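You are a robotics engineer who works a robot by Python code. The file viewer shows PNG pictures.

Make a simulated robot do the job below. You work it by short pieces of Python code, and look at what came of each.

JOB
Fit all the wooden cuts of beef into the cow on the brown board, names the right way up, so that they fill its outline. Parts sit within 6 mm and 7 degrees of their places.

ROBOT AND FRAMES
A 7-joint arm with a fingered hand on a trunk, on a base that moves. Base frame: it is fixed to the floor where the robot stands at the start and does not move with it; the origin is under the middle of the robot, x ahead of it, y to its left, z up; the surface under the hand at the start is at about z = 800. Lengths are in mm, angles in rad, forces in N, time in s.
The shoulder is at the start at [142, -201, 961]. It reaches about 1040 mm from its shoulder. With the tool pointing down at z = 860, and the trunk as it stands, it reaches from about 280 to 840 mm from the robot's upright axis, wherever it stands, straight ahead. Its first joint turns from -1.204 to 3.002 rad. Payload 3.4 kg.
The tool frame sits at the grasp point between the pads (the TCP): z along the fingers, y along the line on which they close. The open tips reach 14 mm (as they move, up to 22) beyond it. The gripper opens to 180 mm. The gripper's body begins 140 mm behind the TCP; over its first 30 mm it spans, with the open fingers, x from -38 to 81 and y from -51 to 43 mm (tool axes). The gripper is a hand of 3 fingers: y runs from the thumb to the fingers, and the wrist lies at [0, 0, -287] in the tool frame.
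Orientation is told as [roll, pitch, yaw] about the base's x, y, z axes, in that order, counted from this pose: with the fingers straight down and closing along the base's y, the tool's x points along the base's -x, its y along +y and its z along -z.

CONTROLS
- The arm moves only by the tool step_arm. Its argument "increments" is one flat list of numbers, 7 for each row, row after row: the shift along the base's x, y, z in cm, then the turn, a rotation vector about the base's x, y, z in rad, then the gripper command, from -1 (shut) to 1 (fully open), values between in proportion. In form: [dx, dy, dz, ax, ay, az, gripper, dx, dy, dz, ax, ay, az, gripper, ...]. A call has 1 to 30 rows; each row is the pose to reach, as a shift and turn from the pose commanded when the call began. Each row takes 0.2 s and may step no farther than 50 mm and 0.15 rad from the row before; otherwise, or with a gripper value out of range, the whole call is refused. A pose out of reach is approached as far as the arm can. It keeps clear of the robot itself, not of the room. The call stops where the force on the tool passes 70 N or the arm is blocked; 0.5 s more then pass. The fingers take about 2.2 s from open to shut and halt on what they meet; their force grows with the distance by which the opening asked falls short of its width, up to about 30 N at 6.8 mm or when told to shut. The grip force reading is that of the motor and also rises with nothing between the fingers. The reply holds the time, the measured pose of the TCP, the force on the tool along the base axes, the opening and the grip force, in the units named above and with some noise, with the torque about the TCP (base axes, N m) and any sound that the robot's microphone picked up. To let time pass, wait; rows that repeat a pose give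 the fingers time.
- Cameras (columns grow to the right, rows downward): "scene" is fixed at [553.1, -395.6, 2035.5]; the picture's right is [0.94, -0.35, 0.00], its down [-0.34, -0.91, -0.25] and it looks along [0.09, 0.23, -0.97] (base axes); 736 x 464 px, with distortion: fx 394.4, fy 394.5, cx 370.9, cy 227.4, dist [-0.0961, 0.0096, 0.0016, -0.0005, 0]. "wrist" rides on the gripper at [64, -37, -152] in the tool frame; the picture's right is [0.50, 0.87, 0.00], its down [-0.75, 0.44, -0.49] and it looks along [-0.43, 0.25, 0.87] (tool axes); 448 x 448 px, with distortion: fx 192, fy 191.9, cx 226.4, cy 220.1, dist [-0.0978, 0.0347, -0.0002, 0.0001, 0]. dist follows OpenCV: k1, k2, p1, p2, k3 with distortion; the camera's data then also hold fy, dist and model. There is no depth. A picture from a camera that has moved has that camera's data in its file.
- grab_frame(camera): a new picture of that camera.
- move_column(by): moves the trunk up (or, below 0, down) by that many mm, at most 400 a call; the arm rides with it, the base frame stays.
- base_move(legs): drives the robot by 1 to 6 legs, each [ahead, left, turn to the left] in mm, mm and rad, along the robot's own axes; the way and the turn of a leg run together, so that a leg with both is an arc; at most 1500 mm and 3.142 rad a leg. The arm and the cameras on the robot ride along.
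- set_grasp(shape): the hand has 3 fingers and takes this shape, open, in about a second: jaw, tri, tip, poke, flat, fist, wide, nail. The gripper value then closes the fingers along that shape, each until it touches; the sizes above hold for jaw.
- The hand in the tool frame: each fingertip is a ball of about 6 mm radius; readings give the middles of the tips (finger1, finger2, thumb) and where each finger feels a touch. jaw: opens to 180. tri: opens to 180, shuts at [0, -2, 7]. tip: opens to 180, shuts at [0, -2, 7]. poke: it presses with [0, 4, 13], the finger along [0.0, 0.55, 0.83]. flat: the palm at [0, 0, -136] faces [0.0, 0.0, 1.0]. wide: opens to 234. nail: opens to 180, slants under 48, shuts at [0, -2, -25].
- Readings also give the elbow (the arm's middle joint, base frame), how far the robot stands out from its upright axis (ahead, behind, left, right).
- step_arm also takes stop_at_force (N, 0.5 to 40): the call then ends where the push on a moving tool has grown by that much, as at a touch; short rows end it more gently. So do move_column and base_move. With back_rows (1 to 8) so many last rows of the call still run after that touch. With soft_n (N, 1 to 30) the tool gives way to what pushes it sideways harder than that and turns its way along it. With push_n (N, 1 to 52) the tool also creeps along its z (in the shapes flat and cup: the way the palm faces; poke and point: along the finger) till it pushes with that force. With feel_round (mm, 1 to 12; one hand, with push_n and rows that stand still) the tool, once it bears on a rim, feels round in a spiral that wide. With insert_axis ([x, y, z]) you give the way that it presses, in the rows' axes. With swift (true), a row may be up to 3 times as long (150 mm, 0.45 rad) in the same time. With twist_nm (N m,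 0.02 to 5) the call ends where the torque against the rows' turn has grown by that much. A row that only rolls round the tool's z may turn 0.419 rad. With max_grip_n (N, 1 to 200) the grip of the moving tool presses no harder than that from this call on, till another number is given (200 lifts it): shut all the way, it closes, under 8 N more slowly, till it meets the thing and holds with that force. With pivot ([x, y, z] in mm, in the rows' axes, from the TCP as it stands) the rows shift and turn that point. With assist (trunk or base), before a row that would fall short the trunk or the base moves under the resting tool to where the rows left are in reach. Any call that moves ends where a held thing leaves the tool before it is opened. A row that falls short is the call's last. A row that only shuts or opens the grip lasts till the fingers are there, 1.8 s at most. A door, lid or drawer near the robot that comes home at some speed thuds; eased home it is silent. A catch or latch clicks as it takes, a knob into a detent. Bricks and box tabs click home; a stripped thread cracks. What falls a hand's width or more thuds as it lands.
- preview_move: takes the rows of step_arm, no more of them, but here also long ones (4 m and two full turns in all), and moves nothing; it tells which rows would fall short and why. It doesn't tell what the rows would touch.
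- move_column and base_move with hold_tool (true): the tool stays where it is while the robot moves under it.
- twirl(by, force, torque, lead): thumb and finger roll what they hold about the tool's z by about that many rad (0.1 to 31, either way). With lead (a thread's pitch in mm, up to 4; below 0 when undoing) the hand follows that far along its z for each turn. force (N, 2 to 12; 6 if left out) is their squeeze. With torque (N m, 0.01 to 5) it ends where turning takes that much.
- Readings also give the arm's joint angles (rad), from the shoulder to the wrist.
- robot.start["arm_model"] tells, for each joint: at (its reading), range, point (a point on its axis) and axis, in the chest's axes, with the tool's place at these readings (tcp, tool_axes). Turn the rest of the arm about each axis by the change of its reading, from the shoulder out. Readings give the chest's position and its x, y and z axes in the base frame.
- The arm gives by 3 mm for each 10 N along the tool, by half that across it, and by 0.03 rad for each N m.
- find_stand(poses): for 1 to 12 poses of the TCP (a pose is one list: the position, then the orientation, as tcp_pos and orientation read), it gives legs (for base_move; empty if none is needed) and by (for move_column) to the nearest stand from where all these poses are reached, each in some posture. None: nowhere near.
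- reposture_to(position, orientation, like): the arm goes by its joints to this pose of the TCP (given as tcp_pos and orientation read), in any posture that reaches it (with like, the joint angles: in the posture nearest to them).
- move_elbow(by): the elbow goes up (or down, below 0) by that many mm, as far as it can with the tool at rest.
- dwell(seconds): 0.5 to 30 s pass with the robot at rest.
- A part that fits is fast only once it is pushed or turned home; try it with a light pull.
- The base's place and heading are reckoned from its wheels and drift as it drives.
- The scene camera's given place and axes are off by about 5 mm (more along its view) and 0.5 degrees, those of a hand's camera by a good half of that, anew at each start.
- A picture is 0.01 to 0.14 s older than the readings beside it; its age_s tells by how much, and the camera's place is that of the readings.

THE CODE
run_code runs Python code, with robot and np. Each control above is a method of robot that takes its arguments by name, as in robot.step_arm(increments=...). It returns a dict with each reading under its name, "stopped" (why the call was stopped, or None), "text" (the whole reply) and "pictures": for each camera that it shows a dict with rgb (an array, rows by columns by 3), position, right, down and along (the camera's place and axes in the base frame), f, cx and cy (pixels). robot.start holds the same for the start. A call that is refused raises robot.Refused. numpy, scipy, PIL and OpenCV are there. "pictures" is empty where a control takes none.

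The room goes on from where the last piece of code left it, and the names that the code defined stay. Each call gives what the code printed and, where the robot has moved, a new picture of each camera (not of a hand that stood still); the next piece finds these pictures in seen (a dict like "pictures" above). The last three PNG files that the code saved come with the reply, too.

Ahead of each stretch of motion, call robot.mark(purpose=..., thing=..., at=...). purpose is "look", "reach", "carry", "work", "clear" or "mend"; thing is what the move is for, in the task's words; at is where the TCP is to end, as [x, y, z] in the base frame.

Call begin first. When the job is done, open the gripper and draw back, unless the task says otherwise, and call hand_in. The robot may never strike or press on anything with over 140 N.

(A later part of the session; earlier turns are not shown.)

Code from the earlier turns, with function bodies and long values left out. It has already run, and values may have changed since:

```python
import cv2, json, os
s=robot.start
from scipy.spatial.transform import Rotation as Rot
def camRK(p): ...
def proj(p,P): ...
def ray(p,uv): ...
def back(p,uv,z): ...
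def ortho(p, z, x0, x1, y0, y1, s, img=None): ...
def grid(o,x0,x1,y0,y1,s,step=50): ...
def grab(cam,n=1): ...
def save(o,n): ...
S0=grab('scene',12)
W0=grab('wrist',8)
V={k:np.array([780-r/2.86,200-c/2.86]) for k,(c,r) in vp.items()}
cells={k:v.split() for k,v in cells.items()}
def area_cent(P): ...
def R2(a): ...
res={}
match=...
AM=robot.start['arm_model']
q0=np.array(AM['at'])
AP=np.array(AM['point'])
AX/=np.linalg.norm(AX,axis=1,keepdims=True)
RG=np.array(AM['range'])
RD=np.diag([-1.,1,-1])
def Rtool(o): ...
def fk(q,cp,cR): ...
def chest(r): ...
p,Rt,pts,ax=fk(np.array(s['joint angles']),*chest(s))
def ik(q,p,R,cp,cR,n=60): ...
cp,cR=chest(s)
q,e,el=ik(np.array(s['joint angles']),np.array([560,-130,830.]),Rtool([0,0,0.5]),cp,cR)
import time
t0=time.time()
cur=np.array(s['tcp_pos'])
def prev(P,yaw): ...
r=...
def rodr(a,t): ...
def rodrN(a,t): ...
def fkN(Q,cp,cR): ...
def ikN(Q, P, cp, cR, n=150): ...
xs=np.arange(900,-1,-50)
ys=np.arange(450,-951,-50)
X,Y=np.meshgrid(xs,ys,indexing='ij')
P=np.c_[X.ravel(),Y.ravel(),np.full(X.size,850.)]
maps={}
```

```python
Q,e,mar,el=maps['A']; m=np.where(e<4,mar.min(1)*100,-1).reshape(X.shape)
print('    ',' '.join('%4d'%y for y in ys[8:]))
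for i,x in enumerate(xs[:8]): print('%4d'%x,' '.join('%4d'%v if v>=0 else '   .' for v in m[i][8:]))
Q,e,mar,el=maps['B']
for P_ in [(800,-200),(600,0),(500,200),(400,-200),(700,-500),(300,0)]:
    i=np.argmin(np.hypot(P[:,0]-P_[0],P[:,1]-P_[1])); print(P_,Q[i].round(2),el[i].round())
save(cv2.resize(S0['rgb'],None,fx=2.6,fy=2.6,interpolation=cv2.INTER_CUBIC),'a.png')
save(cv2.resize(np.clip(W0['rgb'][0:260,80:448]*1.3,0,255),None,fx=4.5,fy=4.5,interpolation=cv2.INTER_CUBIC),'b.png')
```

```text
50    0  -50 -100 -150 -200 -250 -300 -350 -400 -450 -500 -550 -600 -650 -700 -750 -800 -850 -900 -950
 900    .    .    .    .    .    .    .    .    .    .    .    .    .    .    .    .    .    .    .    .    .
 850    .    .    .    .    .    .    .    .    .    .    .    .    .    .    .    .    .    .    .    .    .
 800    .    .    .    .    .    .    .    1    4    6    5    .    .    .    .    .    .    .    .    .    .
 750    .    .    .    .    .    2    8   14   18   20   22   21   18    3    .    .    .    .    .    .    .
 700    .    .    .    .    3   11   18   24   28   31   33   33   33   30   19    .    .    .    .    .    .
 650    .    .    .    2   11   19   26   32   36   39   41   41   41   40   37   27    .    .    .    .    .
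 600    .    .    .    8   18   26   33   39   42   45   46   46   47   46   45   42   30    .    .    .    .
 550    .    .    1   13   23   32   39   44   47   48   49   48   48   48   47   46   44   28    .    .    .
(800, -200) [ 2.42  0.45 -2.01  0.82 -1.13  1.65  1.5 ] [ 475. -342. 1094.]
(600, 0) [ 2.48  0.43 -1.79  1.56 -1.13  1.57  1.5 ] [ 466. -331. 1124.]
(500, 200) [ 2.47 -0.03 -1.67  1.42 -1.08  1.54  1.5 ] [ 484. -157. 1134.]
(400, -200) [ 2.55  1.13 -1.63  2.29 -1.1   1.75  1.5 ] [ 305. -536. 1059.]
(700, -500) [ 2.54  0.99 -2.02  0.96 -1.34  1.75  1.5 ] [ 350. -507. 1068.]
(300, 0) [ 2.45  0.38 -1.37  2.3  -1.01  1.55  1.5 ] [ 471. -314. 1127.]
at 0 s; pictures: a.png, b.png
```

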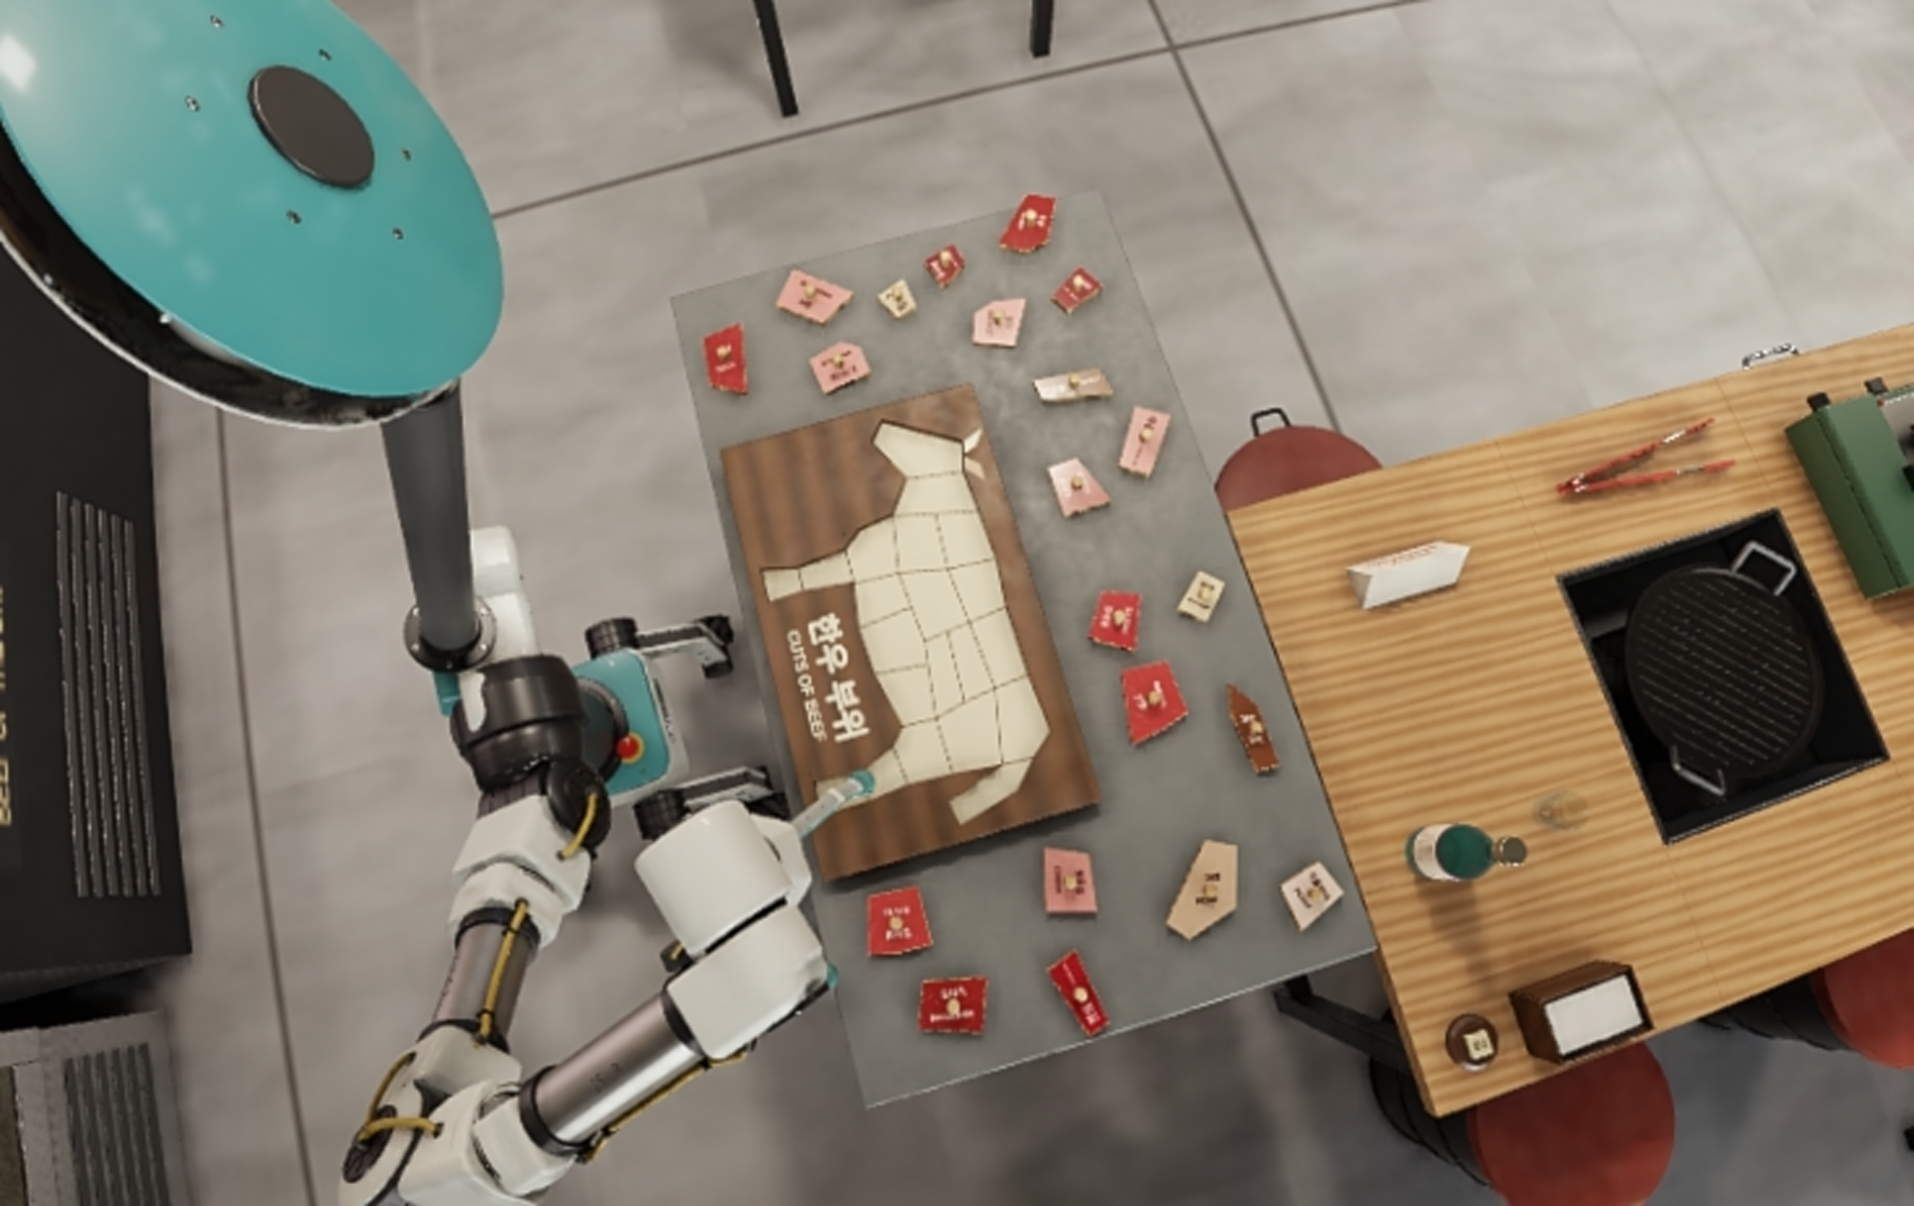

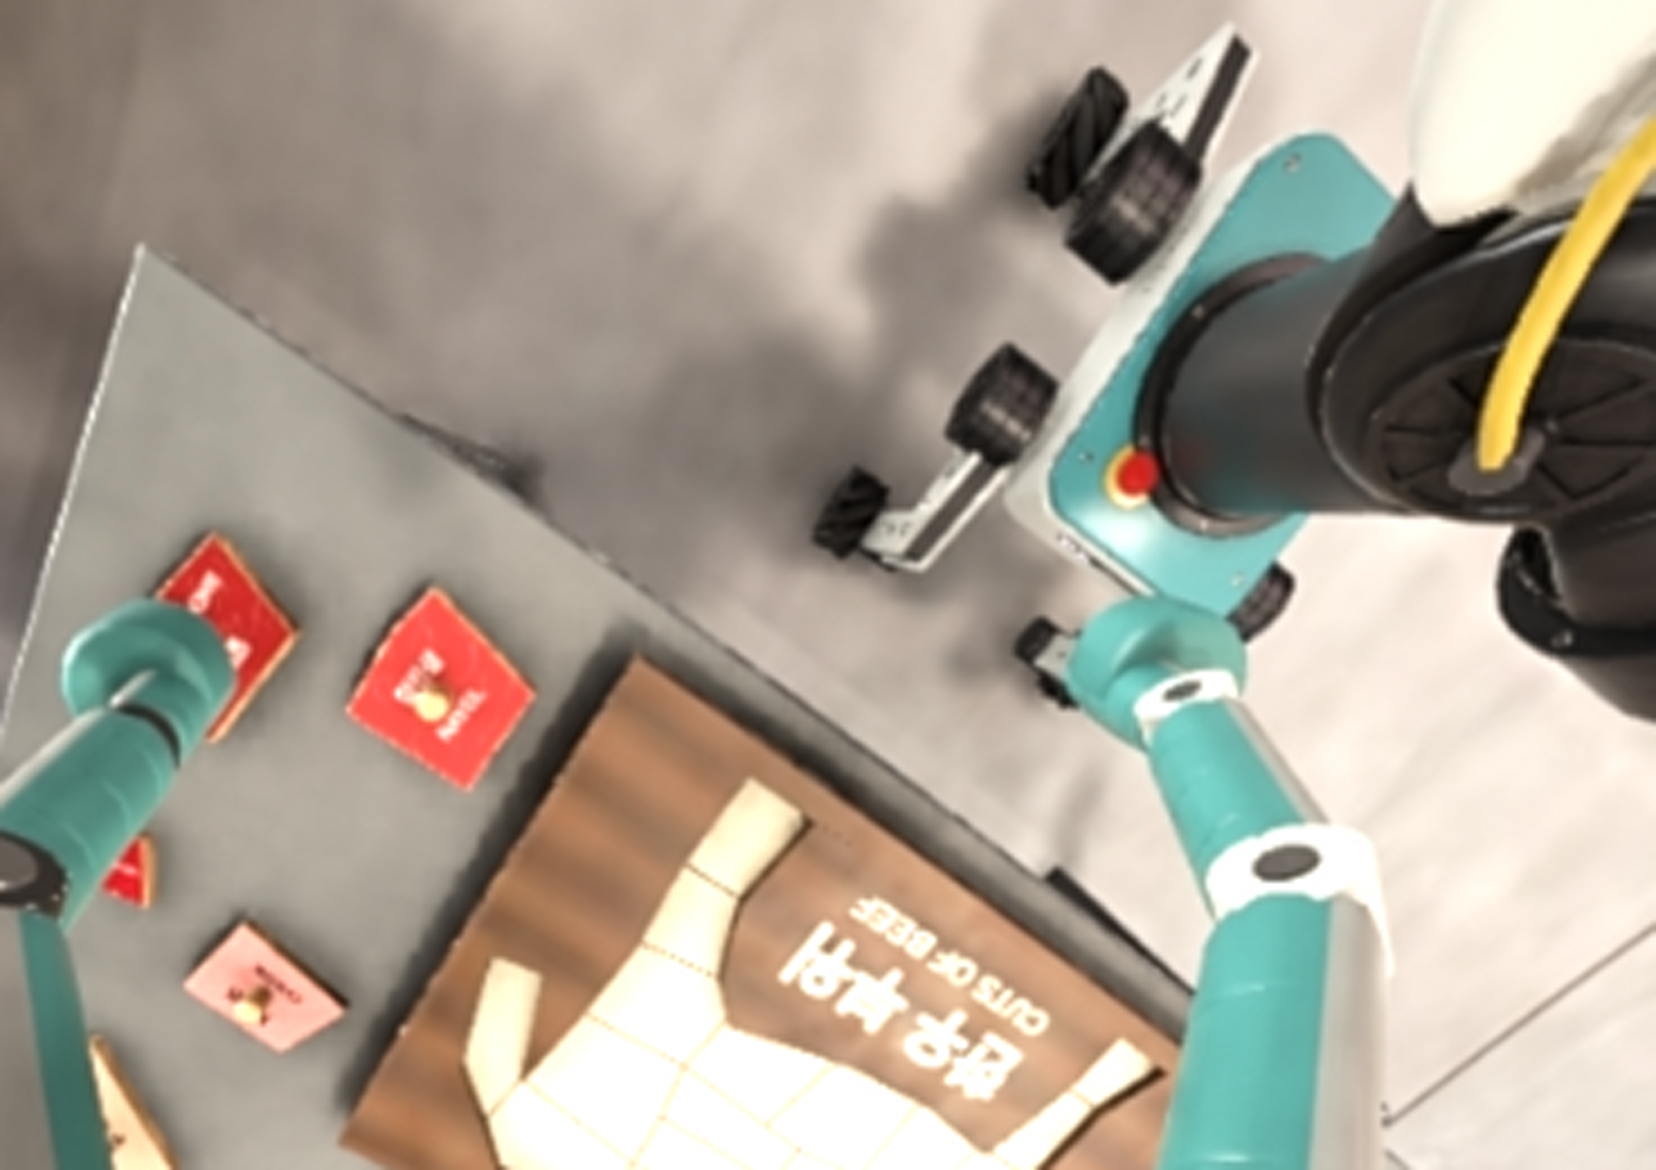

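```python
from scipy.interpolate import RegularGridInterpolator as RGI
xs=np.arange(100,901,25); ys=np.arange(-900,401,25)
X,Y=np.meshgrid(xs,ys,indexing='ij'); MM={}
for nm,qs in dict(A=[-0.14,2.25,0.3,1.29,-0.92,1.41,1.5],B=[2.45,0.45,-1.8,1.4,-1.1,1.55,1.5]).items():
    ms=[]
    for z in (822.,885.):
        P=np.c_[X.ravel(),Y.ravel(),np.full(X.size,z)]
        Q,e,mar,el,RR=ikN(np.tile(qs,(len(P),1)).astype(float),P,cp,cR,100)
        ok=(e<3)&((Q[:,1]>1.62) if nm=='A' else (Q[:,1]<1.5))&(el[:,2]>1000)
        ms.append(np.where(ok,np.minimum(mar.min(1),(Q[:,3]-0.4)),-0.2).reshape(X.shape))
    MM[nm]=RGI((xs,ys),np.minimum(*ms),bounds_error=False,fill_value=-0.2)
CC={n:area_cent(np.array([V[v] for v in vs]))[1] for n,vs in cells.items()}
ids=list(match); picks=np.array([res[k][1] for k in ids]); plc=np.array([CC[match[k][0]] for k in ids])
legs=np.array([[450,370],[385,-580.]])
cands=[]
for bx in range(0,181,20):
  for by in range(-240,321,20):
    for th in range(-10,51,5):
        R=R2(np.radians(th)); b=np.array([bx,by]); lr=(legs-b)@R
        dd=np.hypot(np.maximum(np.abs(lr[:,0])-262,0),np.maximum(np.abs(lr[:,1])-235,0))
        if dd.min()<70 or bx>165+0.075*by: continue
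        for f in 'AB':
            m=np.minimum(MM[f]((picks-b)@R),MM[f]((plc-b)@R)); cands.append(((bx,by,th,f),m))
Mx=np.array([c[1] for c in cands]); fam=np.array([c[0][3] for c in cands])
for thr in (0.1,0.15):
  for f in 'AB':
    idx=np.nonzero(fam==f)[0]; ok=Mx[idx]>thr
    o=np.argsort(-ok.sum(1))[:3]
    print(thr,f,'never',[ids[j] for j in np.nonzero(~ok.any(0))[0]])
    for i in o: print('  ',cands[idx[i]][0],ok[i].sum(),'missing',[ids[j] for j in np.nonzero(~ok[i])[0]])
# best pairs
for f1,f2 in ('AA','AB','BB'):
    i1=np.nonzero((fam==f1)&((Mx>0.08).sum(1)>=5))[0]; i2=np.nonzero((fam==f2)&((Mx>0.08).sum(1)>=9))[0]
    best=[]
    for i in i1:
        v=np.maximum(Mx[i],Mx[i2]); sc=np.minimum(v,0.2).sum(1)+v.min(1); j=sc.argmax(); best.append((sc[j],i,i2[j]))
    best.sort(reverse=True)
    for sc,i,j in best[:3]:
        print(cands[i][0],cands[j][0],np.maximum(Mx[i],Mx[j]).min().round(2),{k:(round(a,2),round(b,2)) for k,a,b in zip(ids,Mx[i].tolist(),Mx[j].tolist()) if max(a,b)<0.15})
```

```text
0.1 A never []
   (80, 260, 20, 'A') 11 missing [4, 5, 6, 7, 13, 15, 17, 18, 20, 21]
   (80, 280, 20, 'A') 11 missing [5, 6, 7, 13, 14, 15, 17, 18, 20, 21]
   (60, 240, 25, 'A') 11 missing [4, 6, 7, 13, 15, 17, 18, 19, 20, 21]
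0.1 B never [5, 6, 7, 13]
   (60, 120, -5, 'B') 9 missing [5, 6, 7, 8, 9, 10, 13, 15, 17, 18, 19, 20]
   (80, 160, -5, 'B') 9 missing [3, 5, 6, 7, 9, 10, 13, 15, 17, 18, 19, 20]
   (80, 160, -10, 'B') 9 missing [5, 6, 7, 8, 9, 10, 13, 15, 17, 18, 19, 20]
0.15 A never []
   (80, 260, 20, 'A') 10 missing [2, 4, 5, 6, 7, 13, 15, 17, 18, 20, 21]
   (80, 240, 20, 'A') 10 missing [1, 2, 4, 5, 6, 7, 13, 15, 17, 18, 21]
   (80, 240, 25, 'A') 10 missing [4, 5, 6, 7, 13, 15, 17, 18, 19, 20, 21]
0.15 B never [5, 6, 7, 13]
   (140, -180, 0, 'B') 7 missing [1, 2, 3, 4, 5, 6, 7, 8, 9, 10, 13, 19, 20, 21]
   (80, 120, -10, 'B') 7 missing [2, 4, 5, 6, 7, 8, 9, 10, 13, 15, 17, 18, 19, 20]
   (100, -220, 10, 'B') 6 missing [1, 2, 3, 4, 5, 6, 7, 8, 9, 10, 13, 16, 19, 20, 21]
(140, 100, 10, 'A') (60, 260, 30, 'A') -0.2 {1: (-0.2, 0.15), 3: (-0.2, 0.12), 4: (-0.2, 0.11), 5: (-0.2, 0.04), 6: (-0.2, -0.02), 7: (-0.2, 0.14), 13: (0.15, -0.2), 17: (0.14, -0.2), 18: (-0.2, -0.2), 19: (0.13, -0.2)}
(60, 260, 30, 'A') (140, 100, 10, 'A') -0.2 {1: (0.15, -0.2), 3: (0.12, -0.2), 4: (0.11, -0.2), 5: (0.04, -0.2), 6: (-0.02, -0.2), 7: (0.14, -0.2), 13: (-0.2, 0.15), 17: (-0.2, 0.14), 18: (-0.2, -0.2), 19: (-0.2, 0.13)}
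(80, 320, 25, 'A') (140, 100, 10, 'A') -0.2 {1: (0.07, -0.2), 4: (0.07, -0.2), 5: (0.1, -0.2), 6: (-0.05, -0.2), 13: (-0.2, 0.15), 17: (-0.2, 0.14), 18: (-0.2, -0.2), 19: (-0.2, 0.13)}
(140, 100, 10, 'A') (140, -100, 20, 'B') -0.2 {2: (-0.2, 0.12), 3: (-0.2, -0.2), 5: (-0.2, -0.2), 6: (-0.2, -0.2), 7: (-0.2, -0.2), 9: (-0.2, 0.14), 13: (0.15, -0.2), 17: (0.14, -0.2), 18: (-0.2, 0.09), 19: (0.13, -0.2)}
(140, 120, 10, 'A') (140, -100, 20, 'B') -0.2 {2: (-0.2, 0.12), 3: (-0.2, -0.2), 5: (-0.2, -0.2), 6: (-0.2, -0.2), 7: (-0.2, -0.2), 9: (-0.2, 0.14), 13: (0.14, -0.2), 15: (0.07, -0.2), 18: (-0.2, 0.09), 19: (0.13, -0.2)}
(160, 100, 10, 'A') (140, -100, 20, 'B') -0.2 {2: (-0.2, 0.12), 3: (-0.2, -0.2), 5: (-0.2, -0.2), 6: (-0.2, -0.2), 7: (-0.2, -0.2), 9: (-0.2, 0.14), 13: (0.11, -0.2), 17: (0.15, -0.2), 18: (-0.2, 0.09), 19: (0.09, -0.2)}
(140, -220, -10, 'B') (160, 60, -5, 'B') -0.2 {1: (-0.2, 0.08), 2: (-0.2, -0.03), 3: (-0.2, -0.02), 4: (-0.2, 0.08), 5: (-0.2, -0.2), 6: (-0.2, -0.2), 7: (-0.2, -0.2), 8: (-0.2, 0.15), 13: (-0.2, -0.2), 19: (0.06, -0.2), 20: (0.09, -0.2)}
(140, -240, -5, 'B') (160, 60, -5, 'B') -0.2 {1: (-0.2, 0.08), 2: (-0.2, -0.03), 3: (-0.2, -0.02), 4: (-0.2, 0.08), 5: (-0.2, -0.2), 6: (-0.2, -0.2), 7: (-0.2, -0.2), 8: (-0.2, 0.15), 13: (-0.12, -0.2), 19: (0.01, -0.2), 20: (-0.05, -0.2), 21: (0.14, -0.2)}
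(120, -240, -5, 'B') (160, 60, -5, 'B') -0.2 {1: (-0.2, 0.08), 2: (-0.2, -0.03), 3: (-0.2, -0.02), 4: (-0.2, 0.08), 5: (-0.2, -0.2), 6: (-0.2, -0.2), 7: (-0.2, -0.2), 8: (-0.2, 0.15), 13: (-0.2, -0.2), 15: (0.13, -0.01), 18: (0.15, -0.2), 19: (0.06, -0.2), 20: (0.05, -0.2)}
at 0 s; pictures: none, as the robot has not moved
```

```python
cA=[]
for bx in range(0,181,20):
  for by in range(-300,421,20):
    for th in range(-10,61,5):
        R=R2(np.radians(th)); b=np.array([bx,by]); lr=(legs-b)@R
        dd=np.hypot(np.maximum(np.abs(lr[:,0])-262,0),np.maximum(np.abs(lr[:,1])-235,0))
        if dd.min()<65 or bx>165+0.075*by: continue
        cA.append(((bx,by,th),MM['A']((picks-b)@R),MM['A']((plc-b)@R)))
SP=np.array([c[0] for c in cA]); MP=np.array([c[1] for c in cA]); ML=np.array([c[2] for c in cA]); MB=np.minimum(MP,ML)
print({k:(round(MB[:,j].max(),2),tuple(SP[MB[:,j].argmax()].tolist())) for j,k in enumerate(ids)})
rng=np.random.default_rng(0)
def sc(v): return np.minimum(v,0.25).sum(-1)+3*v.min(-1)
for n in (3,4):
    out=[]
    for t in range(60):
        sel=list(rng.integers(len(SP),size=n))
        for it in range(6):
            for a in range(n):
                o=np.max([MB[x] for i,x in enumerate(sel) if i!=a],0); sel[a]=sc(np.maximum(MB,o)).argmax()
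        v=MB[sel].max(0); out.append((sc(v),tuple(sorted(sel,key=lambda i:SP[i][1]))))
    for s_c,sel in sorted(set(out),reverse=True)[:2]:
        print(n,round(s_c,2))
        for i in sel: print('   ',SP[i],{k:round(float(MB[i][j]),2) for j,k in enumerate(ids) if MB[i][j]>0.1})
```

```text
{1: (np.float64(0.38), (0, 80, 50)), 2: (np.float64(0.4), (20, 420, 20)), 3: (np.float64(0.41), (0, 420, 15)), 4: (np.float64(0.27), (20, 420, 15)), 5: (np.float64(0.3), (0, 420, 25)), 6: (np.float64(0.26), (80, 320, 35)), 7: (np.float64(0.17), (60, 200, 35)), 8: (np.float64(0.33), (40, 420, 20)), 9: (np.float64(0.32), (80, 420, 20)), 10: (np.float64(0.35), (120, -280, 60)), 11: (np.float64(0.35), (100, 420, 10)), 12: (np.float64(0.44), (100, -220, 45)), 13: (np.float64(0.18), (120, 120, 10)), 14: (np.float64(0.43), (20, -240, 40)), 15: (np.float64(0.38), (40, -300, 40)), 16: (np.float64(0.43), (100, 200, 10)), 17: (np.float64(0.38), (140, 40, 30)), 18: (np.float64(0.39), (80, -300, 50)), 19: (np.float64(0.44), (100, 300, -10)), 20: (np.float64(0.42), (120, 240, 0)), 21: (np.float64(0.43), (100, 80, 5))}
3 4.45
    [ 100 -240   50] {10: 0.22, 12: 0.44, 14: 0.21, 15: 0.19, 17: 0.24, 18: 0.26}
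    [140 160   5] {11: 0.18, 12: 0.36, 13: 0.16, 14: 0.38, 16: 0.38, 19: 0.21, 20: 0.31, 21: 0.42}
    [ 80 420  20] {2: 0.33, 3: 0.3, 5: 0.23, 7: 0.16, 8: 0.28, 9: 0.32, 11: 0.26}
3 4.16
    [  40 -300   55] {11: 0.26, 12: 0.44, 14: 0.35, 15: 0.26, 16: 0.13, 17: 0.23, 18: 0.22}
    [140 160   5] {11: 0.18, 12: 0.36, 13: 0.16, 14: 0.38, 16: 0.38, 19: 0.21, 20: 0.31, 21: 0.42}
    [100 360  20] {2: 0.32, 3: 0.23, 5: 0.15, 7: 0.15, 8: 0.29, 9: 0.28, 10: 0.19, 11: 0.22, 12: 0.31}
4 5.15
    [ 100 -240   50] {10: 0.22, 12: 0.44, 14: 0.21, 15: 0.19, 17: 0.24, 18: 0.26}
    [120 120  10] {11: 0.2, 12: 0.38, 13: 0.18, 14: 0.41, 16: 0.39, 19: 0.16, 20: 0.25, 21: 0.42}
    [  0 280  25] {1: 0.3, 2: 0.25, 3: 0.28, 4: 0.25, 5: 0.1, 8: 0.21, 9: 0.15, 11: 0.29, 19: 0.26}
    [ 60 400  25] {2: 0.3, 3: 0.26, 5: 0.19, 6: 0.12, 7: 0.15, 8: 0.25, 9: 0.29, 11: 0.23}
4 5.14
    [ 100 -240   50] {10: 0.22, 12: 0.44, 14: 0.21, 15: 0.19, 17: 0.24, 18: 0.26}
    [140 160   5] {11: 0.18, 12: 0.36, 13: 0.16, 14: 0.38, 16: 0.38, 19: 0.21, 20: 0.31, 21: 0.42}
    [  0 420  20] {1: 0.23, 2: 0.38, 3: 0.38, 4: 0.23, 5: 0.21, 8: 0.26}
    [ 60 420  25] {2: 0.3, 3: 0.28, 6: 0.15, 7: 0.14, 8: 0.24, 9: 0.3, 11: 0.24}
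at 0 s; pictures: none, as the robot has not moved
```

```python
LOG=[]; VIEWS=[]
class St: pass
st=St(); st.r=robot.start; st.p=np.array(s['tcp_pos'],float); st.yaw=0.0; st.g=1.0; st.tilt=np.zeros(2)
def gv(op): return float(np.clip(op/90-1,-1,1))
def show(r,keys=('stopped','time_s','tcp_pos','orientation','contact_force','opening','grip_force','fingertips','joint angles')):
    print({k:r.get(k) for k in keys})
def rows_to(way,yaw=None,g=None,vmax=42.,wmax=0.14,yspan=(0,1),gspan=(0,1),nmin=2,rad=35.):
    # smooth path through way points (corners rounded), yaw and grip blended along it
    pts=[st.p.copy()]+[np.array(w,float) for w in way]
    path=[pts[0]]
    for i in range(1,len(pts)-1):
        a,b,c=pts[i-1:i+2]; la,lc=np.linalg.norm(b-a),np.linalg.norm(c-b)
        if la<1e-6 or lc<1e-6: continue
        r1=min(rad,la*0.5); r2=min(rad,lc*0.5); A=b+(a-b)/la*r1; C=b+(c-b)/lc*r2
        for t in np.linspace(0,1,12): path.append((1-t)**2*A+2*t*(1-t)*b+t*t*C)
    path.append(pts[-1]); path=np.array(path)
    d=np.r_[0,np.cumsum(np.linalg.norm(np.diff(path,axis=0),axis=1))]; L=d[-1]
    dy=0 if yaw is None else yaw-st.yaw; g1=st.g if g is None else g
    u=np.linspace(0,1,801); Pu=np.stack([np.interp(u*L,d,path[:,i]) for i in range(3)],1)
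    def ramp(sp): return np.clip((u-sp[0])/(sp[1]-sp[0]),0,1)
    Yu=dy*ramp(yspan); Gu=st.g+(g1-st.g)*ramp(gspan)
    cost=np.maximum.reduce([np.linalg.norm(np.diff(Pu,axis=0),axis=1)/vmax,np.abs(np.diff(Yu))/wmax,np.abs(np.diff(Gu))/0.17])+1e-9
    T=np.r_[0,np.cumsum(cost)]; n=max(nmin,int(np.ceil(T[-1]+1.0)))
    w=np.ones(n)
    if n>2: w[0]=0.55; w[-1]=0.45
    tt=np.cumsum(w)/w.sum()*T[-1]; uu=np.interp(tt,T,u)
    return [(np.array([np.interp(x,u,Pu[:,i]) for i in range(3)]),st.yaw+np.interp(x,u,Yu),float(np.interp(x,u,Gu))) for x in uu]
def flat(rows):
    inc=[]
    for p,y,g in rows: inc+=[*((p-st.p)/10).tolist(),0.,0.,float(y-st.yaw),float(g)]
    return inc
def run(rows,**kw):
    for i in range(0,len(rows),30):
        ch=rows[i:i+30]
        r=robot.step_arm(increments=flat(ch),**kw); LOG.append({k:v for k,v in r.items() if k!='pictures'}); st.r=r
        if r['stopped']:
            print('STOPPED',r['stopped']); st.p=np.array(r['tcp_pos'],float); st.g=ch[-1][2]
            st.yaw=st.yaw+((r['orientation'][2]-st.yaw+np.pi)%(2*np.pi)-np.pi); return r
        st.p,st.yaw,st.g=ch[-1][0].copy(),ch[-1][1],ch[-1][2]
    return r
def view(tag,n=3):
    fs=[robot.grab_frame(camera='wrist') for i in range(n)]
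    p=dict(fs[-1]['pictures']['wrist']); p['rgb']=np.mean([f['pictures']['wrist']['rgb'].astype(np.float32) for f in fs],0)
    for k in('position','right','down','along'): p[k]=np.mean([f['pictures']['wrist'][k] for f in fs],0)
    p['r']={k:v for k,v in st.r.items() if k!='pictures'}; p['tag']=tag; p['gr']=[{k:v for k,v in f.items() if k!='pictures'} for f in fs]
    VIEWS.append(p); return p
W0['r']={k:v for k,v in s.items() if k!='pictures'}; W0['tag']='start'; W0.pop('frames',None); VIEWS.append(W0)
robot.mark(purpose='reach',thing='navel piece',at=[453,-442,822])
r=run(rows_to([[440,-423,950]],g=gv(75))); show(r)
v=view('in19a'); print(v['gr'][0]); print(v['position'])
save(cv2.resize(v['rgb'],None,fx=3,fy=3,interpolation=cv2.INTER_CUBIC),'a.png')
```

```text
{'stopped': None, 'time_s': 3.1, 'tcp_pos': [438.9, -422.4, 949.4], 'orientation': [0.002, 0.001, -0.001], 'contact_force': [-0.8, -1.3, -0.2], 'opening': 74.5, 'grip_force': 0.0, 'fingertips': [[38.1, 23.0, 7.9], [-37.7, 22.0, 8.3], [0.4, -44.2, 6.7]], 'joint angles': [0.768, 2.138, -0.037, 1.834, -0.96, 1.737, 1.775]}
{'stopped': None, 'text': 'taken', 'taken': ''}
[ 376.4 -459.6 1103. ]
at 3 s; pictures: scene, wrist, a.png
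```

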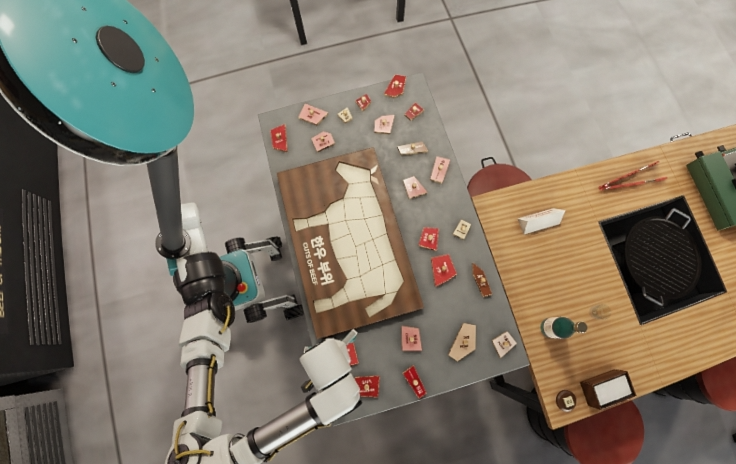

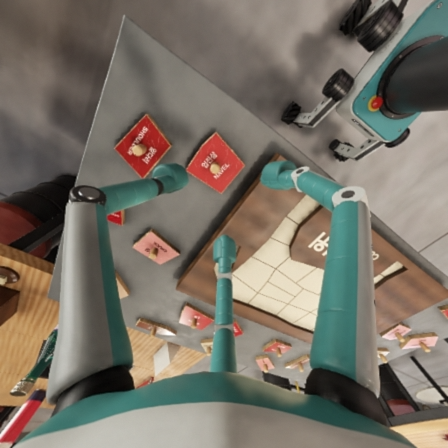

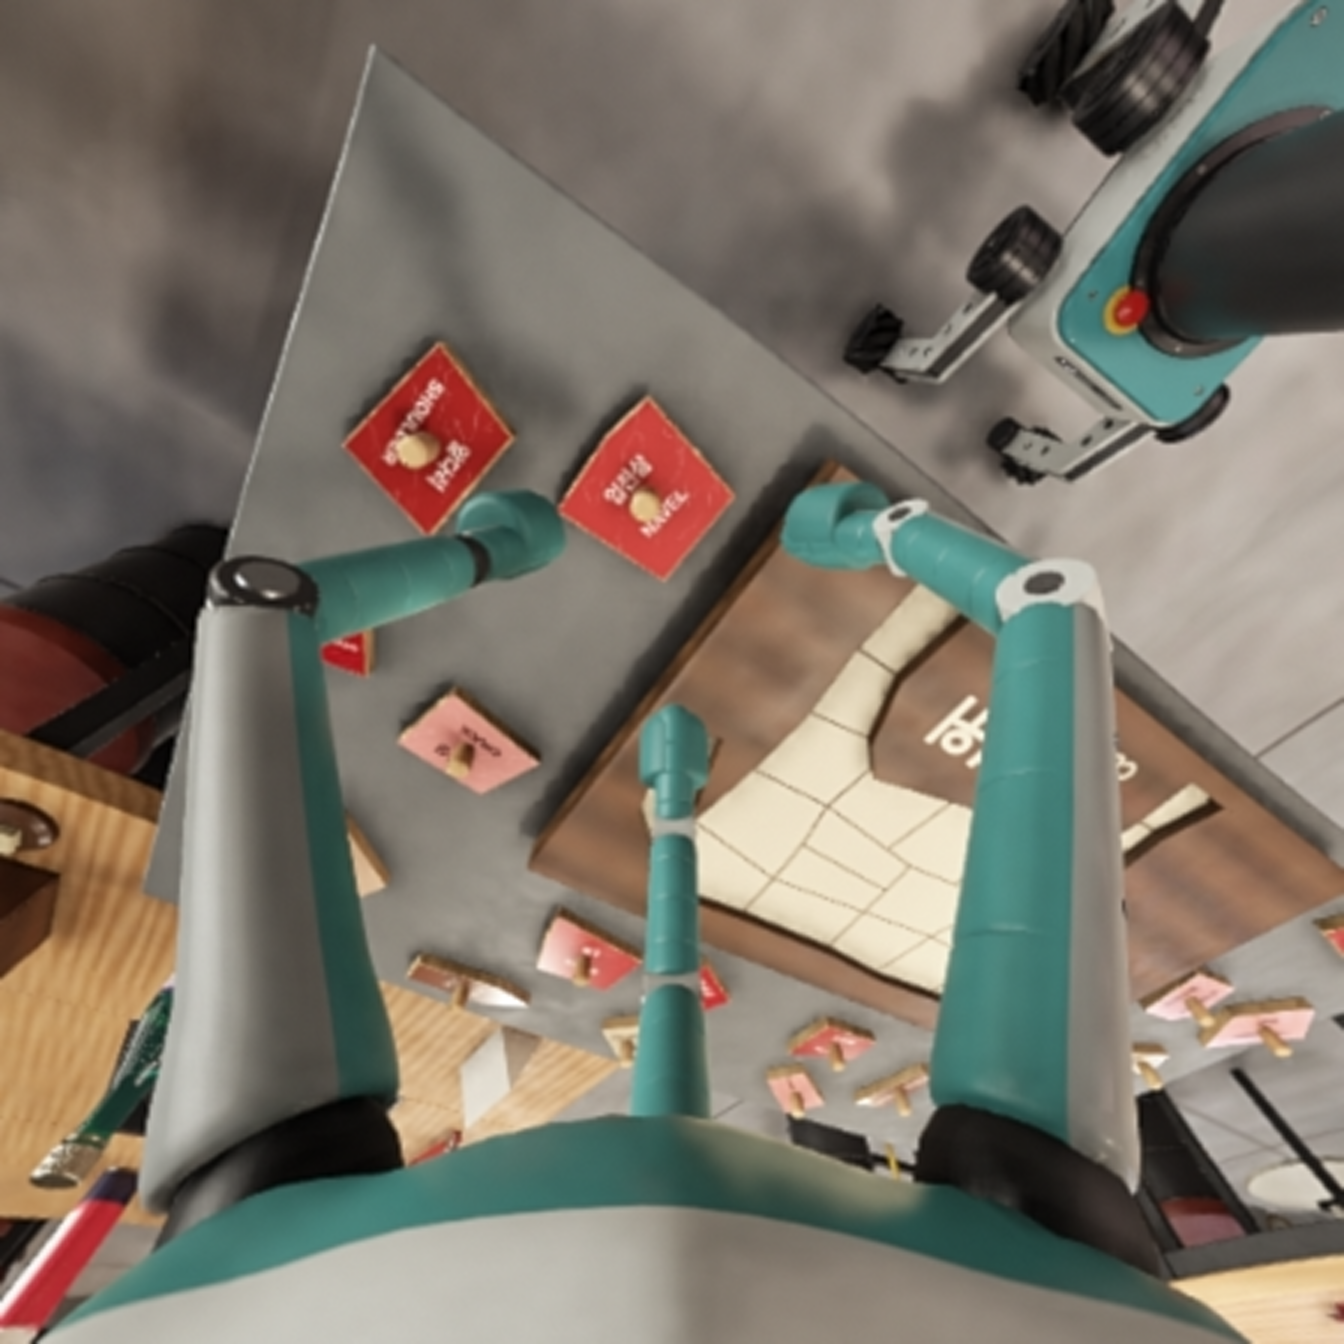

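```python
S1=grab('scene',12); S1.pop('frames')
for p in (r['pictures']['wrist'],v,seen['wrist'],grab('wrist',1)):
    print(p['position'],p['right'],p['down'],p['along'],p['age_s'])
print(r['text'])
b=(380,780,-420,200,2.86)
save(grid(ortho(S1,806,*b),*b),'a.png')
b=(330,720,-660,-100,3)
save(grid(ortho(v,808,*b),*b),'b.png')
save(grid(ortho(W0,808,*b),*b),'c.png')
```

```text
Traceback (most recent call last):
  File "code13", line 3, in <module>
    for p in (r['pictures']['wrist'],v,seen['wrist'],grab('wrist',1)):
              ~~~~~~~~~~~~~^^^^^^^^^
KeyError: 'wrist'
at 3 s; pictures: none, as the robot has not moved
```

```python
for p in (v,seen['wrist'],grab('wrist',1)):
    print(p['position'],p['right'],p['down'],p['along'],p['age_s'])
print(r['text'])
b=(380,780,-420,200,2.86)
save(grid(ortho(S1,806,*b),*b),'a.png')
b=(330,720,-660,-100,3)
save(grid(ortho(v,808,*b),*b),'b.png')
save(grid(ortho(W0,808,*b),*b),'c.png')
```

```text
[ 376.4 -459.6 1103. ] [-0.5001  0.866   0.0021] [0.7544 0.4346 0.492 ] [ 0.4252  0.2476 -0.8706] 0.077
[ 376.4 -459.6 1103. ] [-0.5001  0.866   0.0021] [0.7544 0.4346 0.492 ] [ 0.4252  0.2476 -0.8706] 0.077
[ 376.4 -459.6 1103. ] [-0.5001  0.866   0.0021] [0.7544 0.4346 0.492 ] [ 0.4252  0.2476 -0.8706] 0.077
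time_s: 3.1
tcp_pos: [438.9, -422.4, 949.4]
orientation: [0.002, 0.001, -0.001]
contact_force: [-0.8, -1.3, -0.2]
torque: [-0.03, 0.01, -0.03]
opening: 74.5
grip_force: 0.0
shape: jaw
fingertips: [[38.1, 23.0, 7.9], [-37.7, 22.0, 8.3], [0.4, -44.2, 6.7]]
joint angles: [0.768, 2.138, -0.037, 1.834, -0.96, 1.737, 1.775]
elbow: [101.6, -528.2, 1166.4]
joints allow a turn about the tool's z of: [1.571, -4.887]
trunk travel left (down, up): [-75.0, 467.0]
robot x, y, heading: [1.7, -4.2, 0.0]
stands out: [513.0, 255.0, 235.0, 611.0]
chest position: [127.2, -5.5, 968.1]
chest axes: [[0.9095, 0.0024, -0.4158], [0.0, 1.0, 0.0057], [0.4158, -0.0052, 0.9095]]
at 3 s; pictures: a.png, b.png, c.png
```

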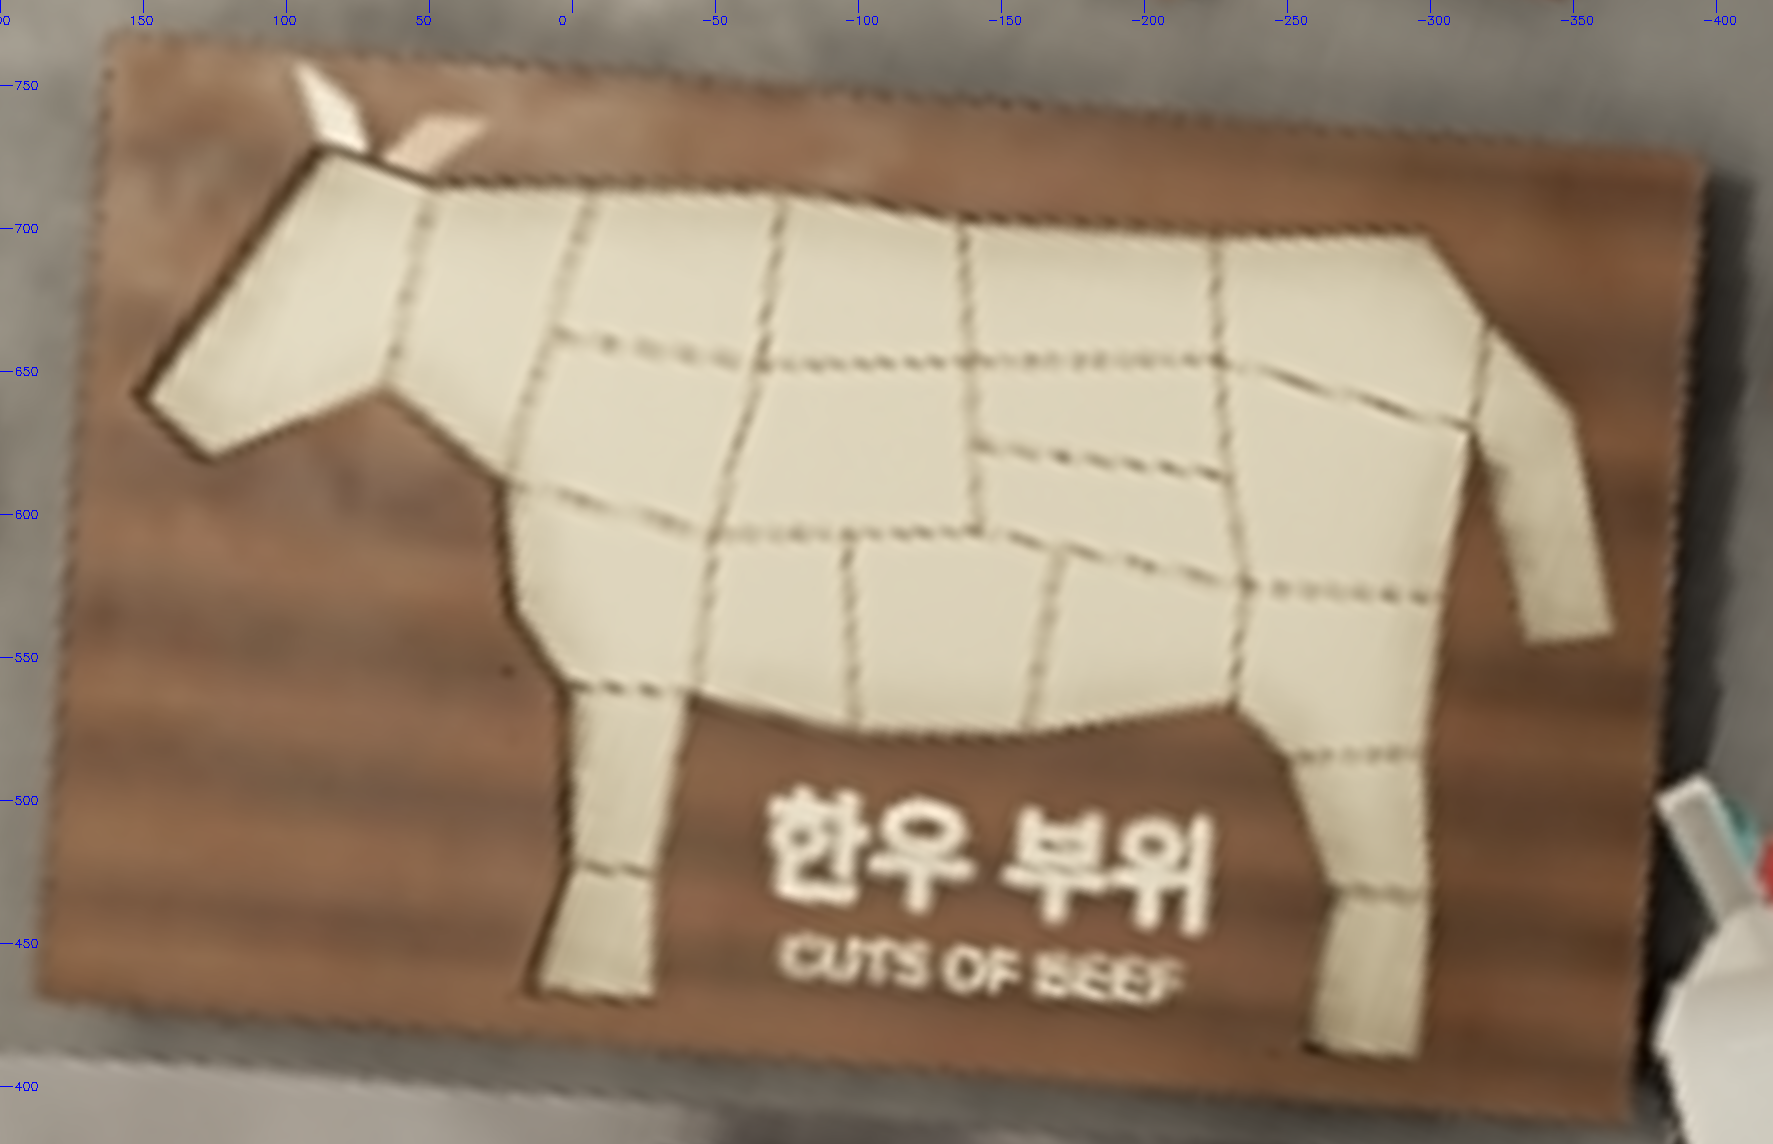

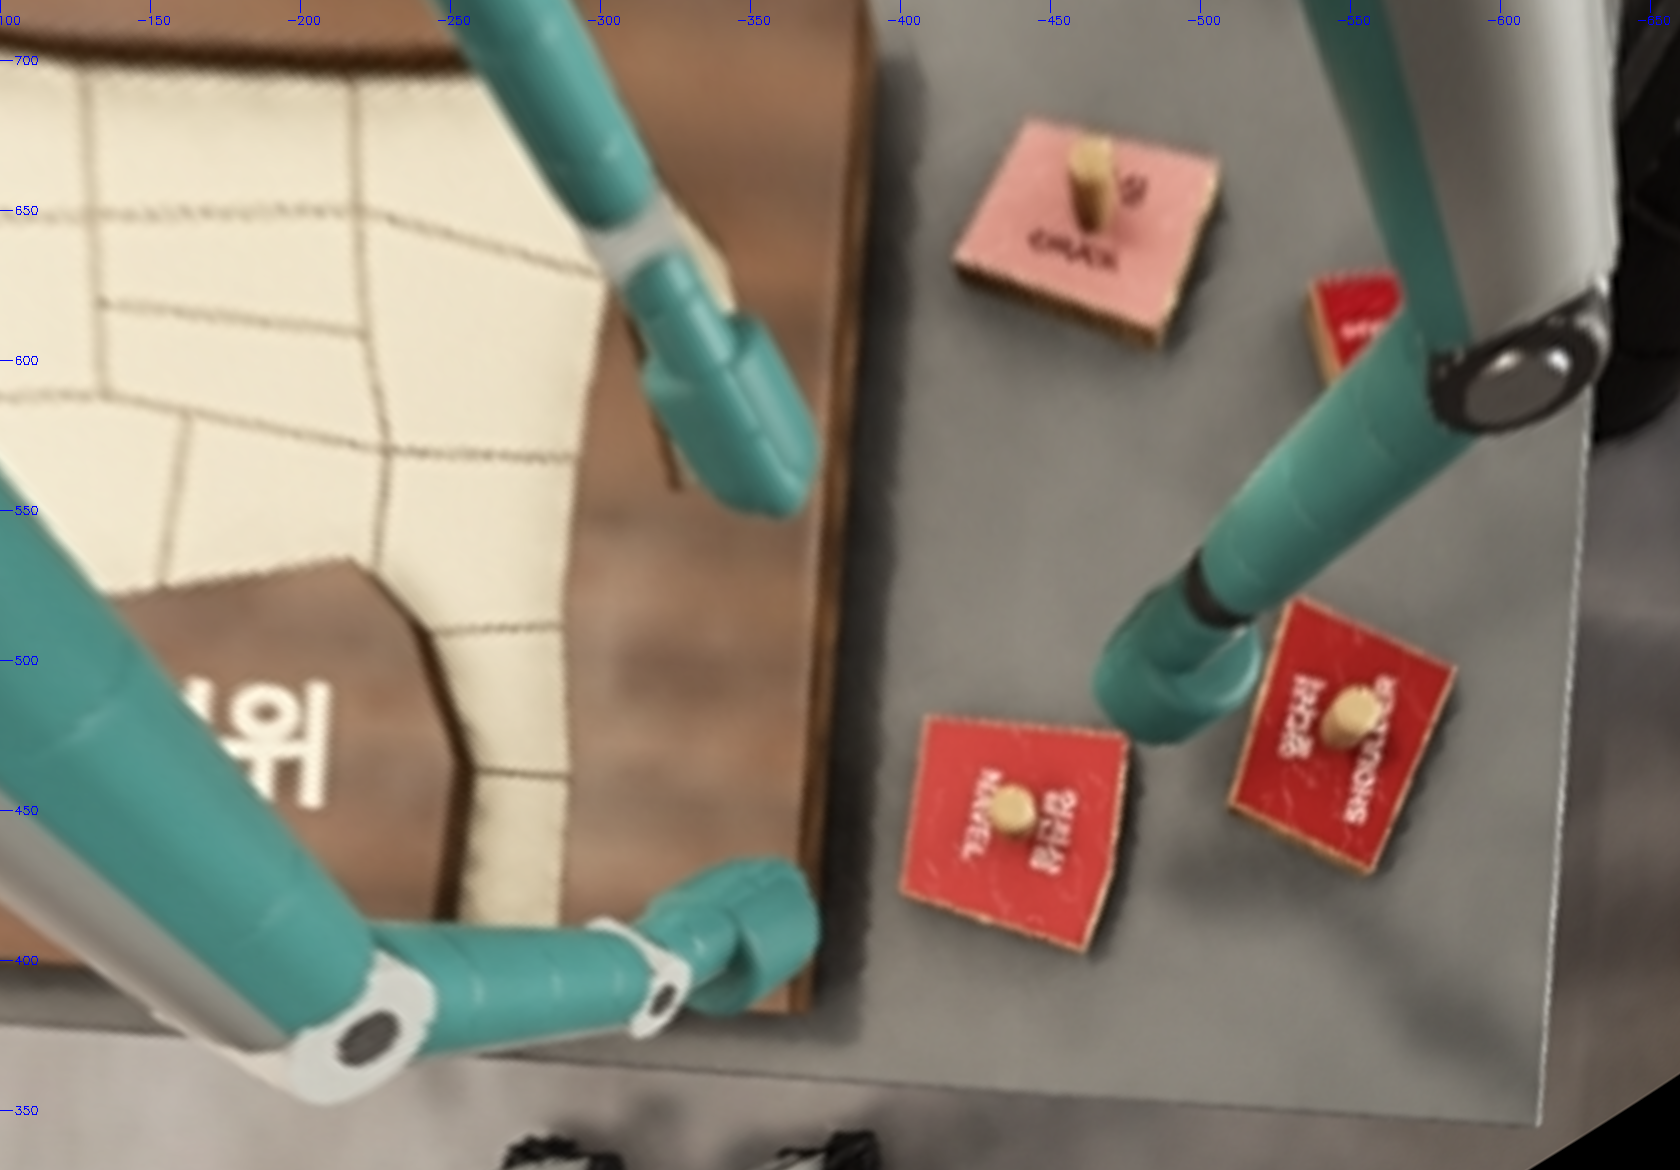

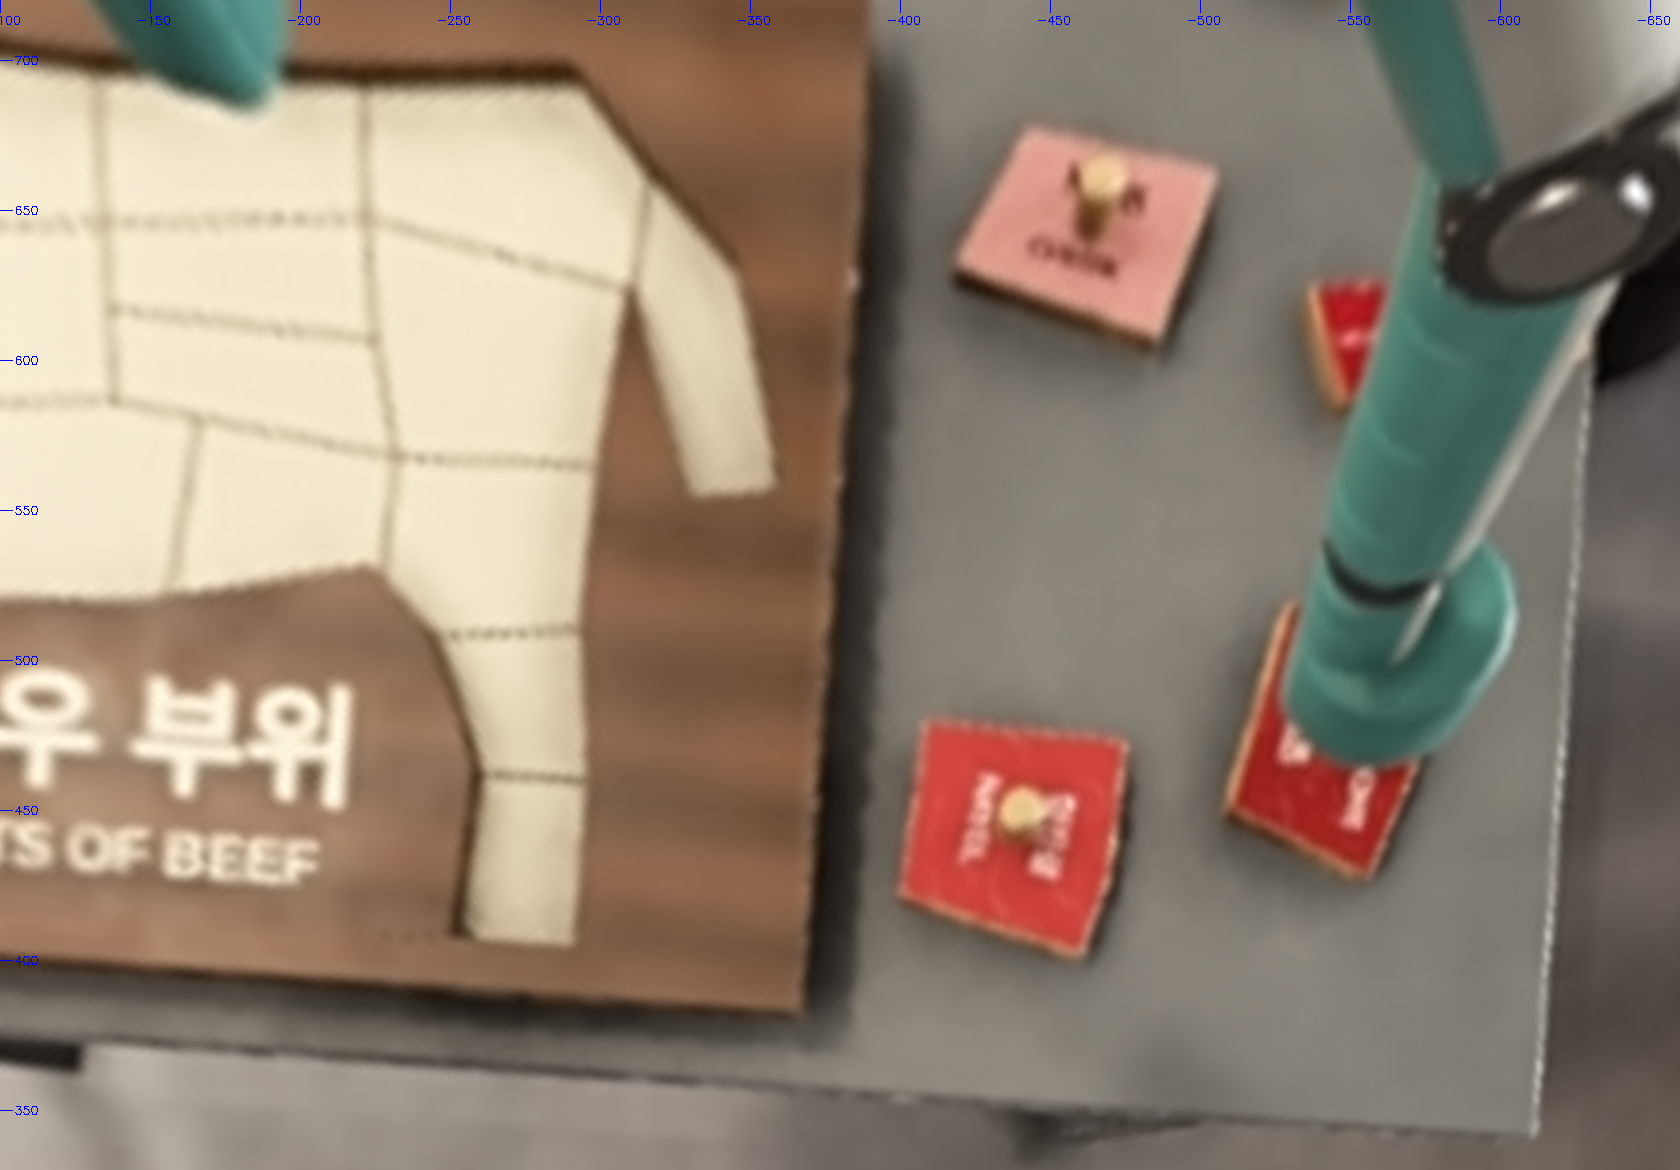

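```python
def tri(obs):
    A=np.zeros((3,3)); B=np.zeros(3)
    for c,d in obs:
        d=d/np.linalg.norm(d); M=np.eye(3)-np.outer(d,d); A+=M; B+=M@c
    X=np.linalg.solve(A,B); return X,[round(float(np.linalg.norm(np.cross(X-c,d/np.linalg.norm(d)))),2) for c,d in obs]
def oray(p,cr,b,z):
    P=np.array([b[1]-cr[1]/b[4],b[3]-cr[0]/b[4],z]); c=np.array(p['position']); return c,P-c
for nm,a,c in [('knob19',(1012,810),(1021,810)),('knob16',(1090,157),(1105,178)),('16c',(1028,120),(1030,126)),('16c',(1218,160),(1216,168)),('16c',(955,257),(956,264)),('19c',(925,717),(922,722)),('19c',(1086,951),(1082,958)),('L4',(388,450),(398,457)),('L3',(103,397),(115,402)),('N4',(367,335),(377,342)),('text',(318,685),(341,688)),('tablecorner',(1540,1125),(1537,1137))]:
    X,e=tri([oray(v,a,b,808),oray(W0,c,b,808)]); print(nm,X.round(1),e)
```

```text
knob19 [ 446.2 -438.5  822. ] [0.31, 0.31]
knob16 [ 636.5 -462.6  838.9] [0.53, 0.53]
16c [ 673.5 -442.8  813.9] [0.4, 0.4]
16c [ 660.4 -504.5  813.4] [0.86, 0.86]
16c [ 629.5 -418.7  812.6] [0.74, 0.74]
19c [ 481.9 -407.6  803.1] [0.76, 0.76]
19c [ 403.4 -462.4  796.3] [0.74, 0.74]
L4 [ 564.  -235.5  815.8] [0.74, 0.74]
L3 [ 581.8 -142.8  815.5] [0.4, 0.4]
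N4 [ 601.5 -228.7  815.8] [0.59, 0.59]
text [ 484.6 -220.5  824.7] [0.47, 0.47]
tablecorner [ 341.9 -628.3  778.9] [0.18, 0.18]
at 3 s; pictures: none, as the robot has not moved
```

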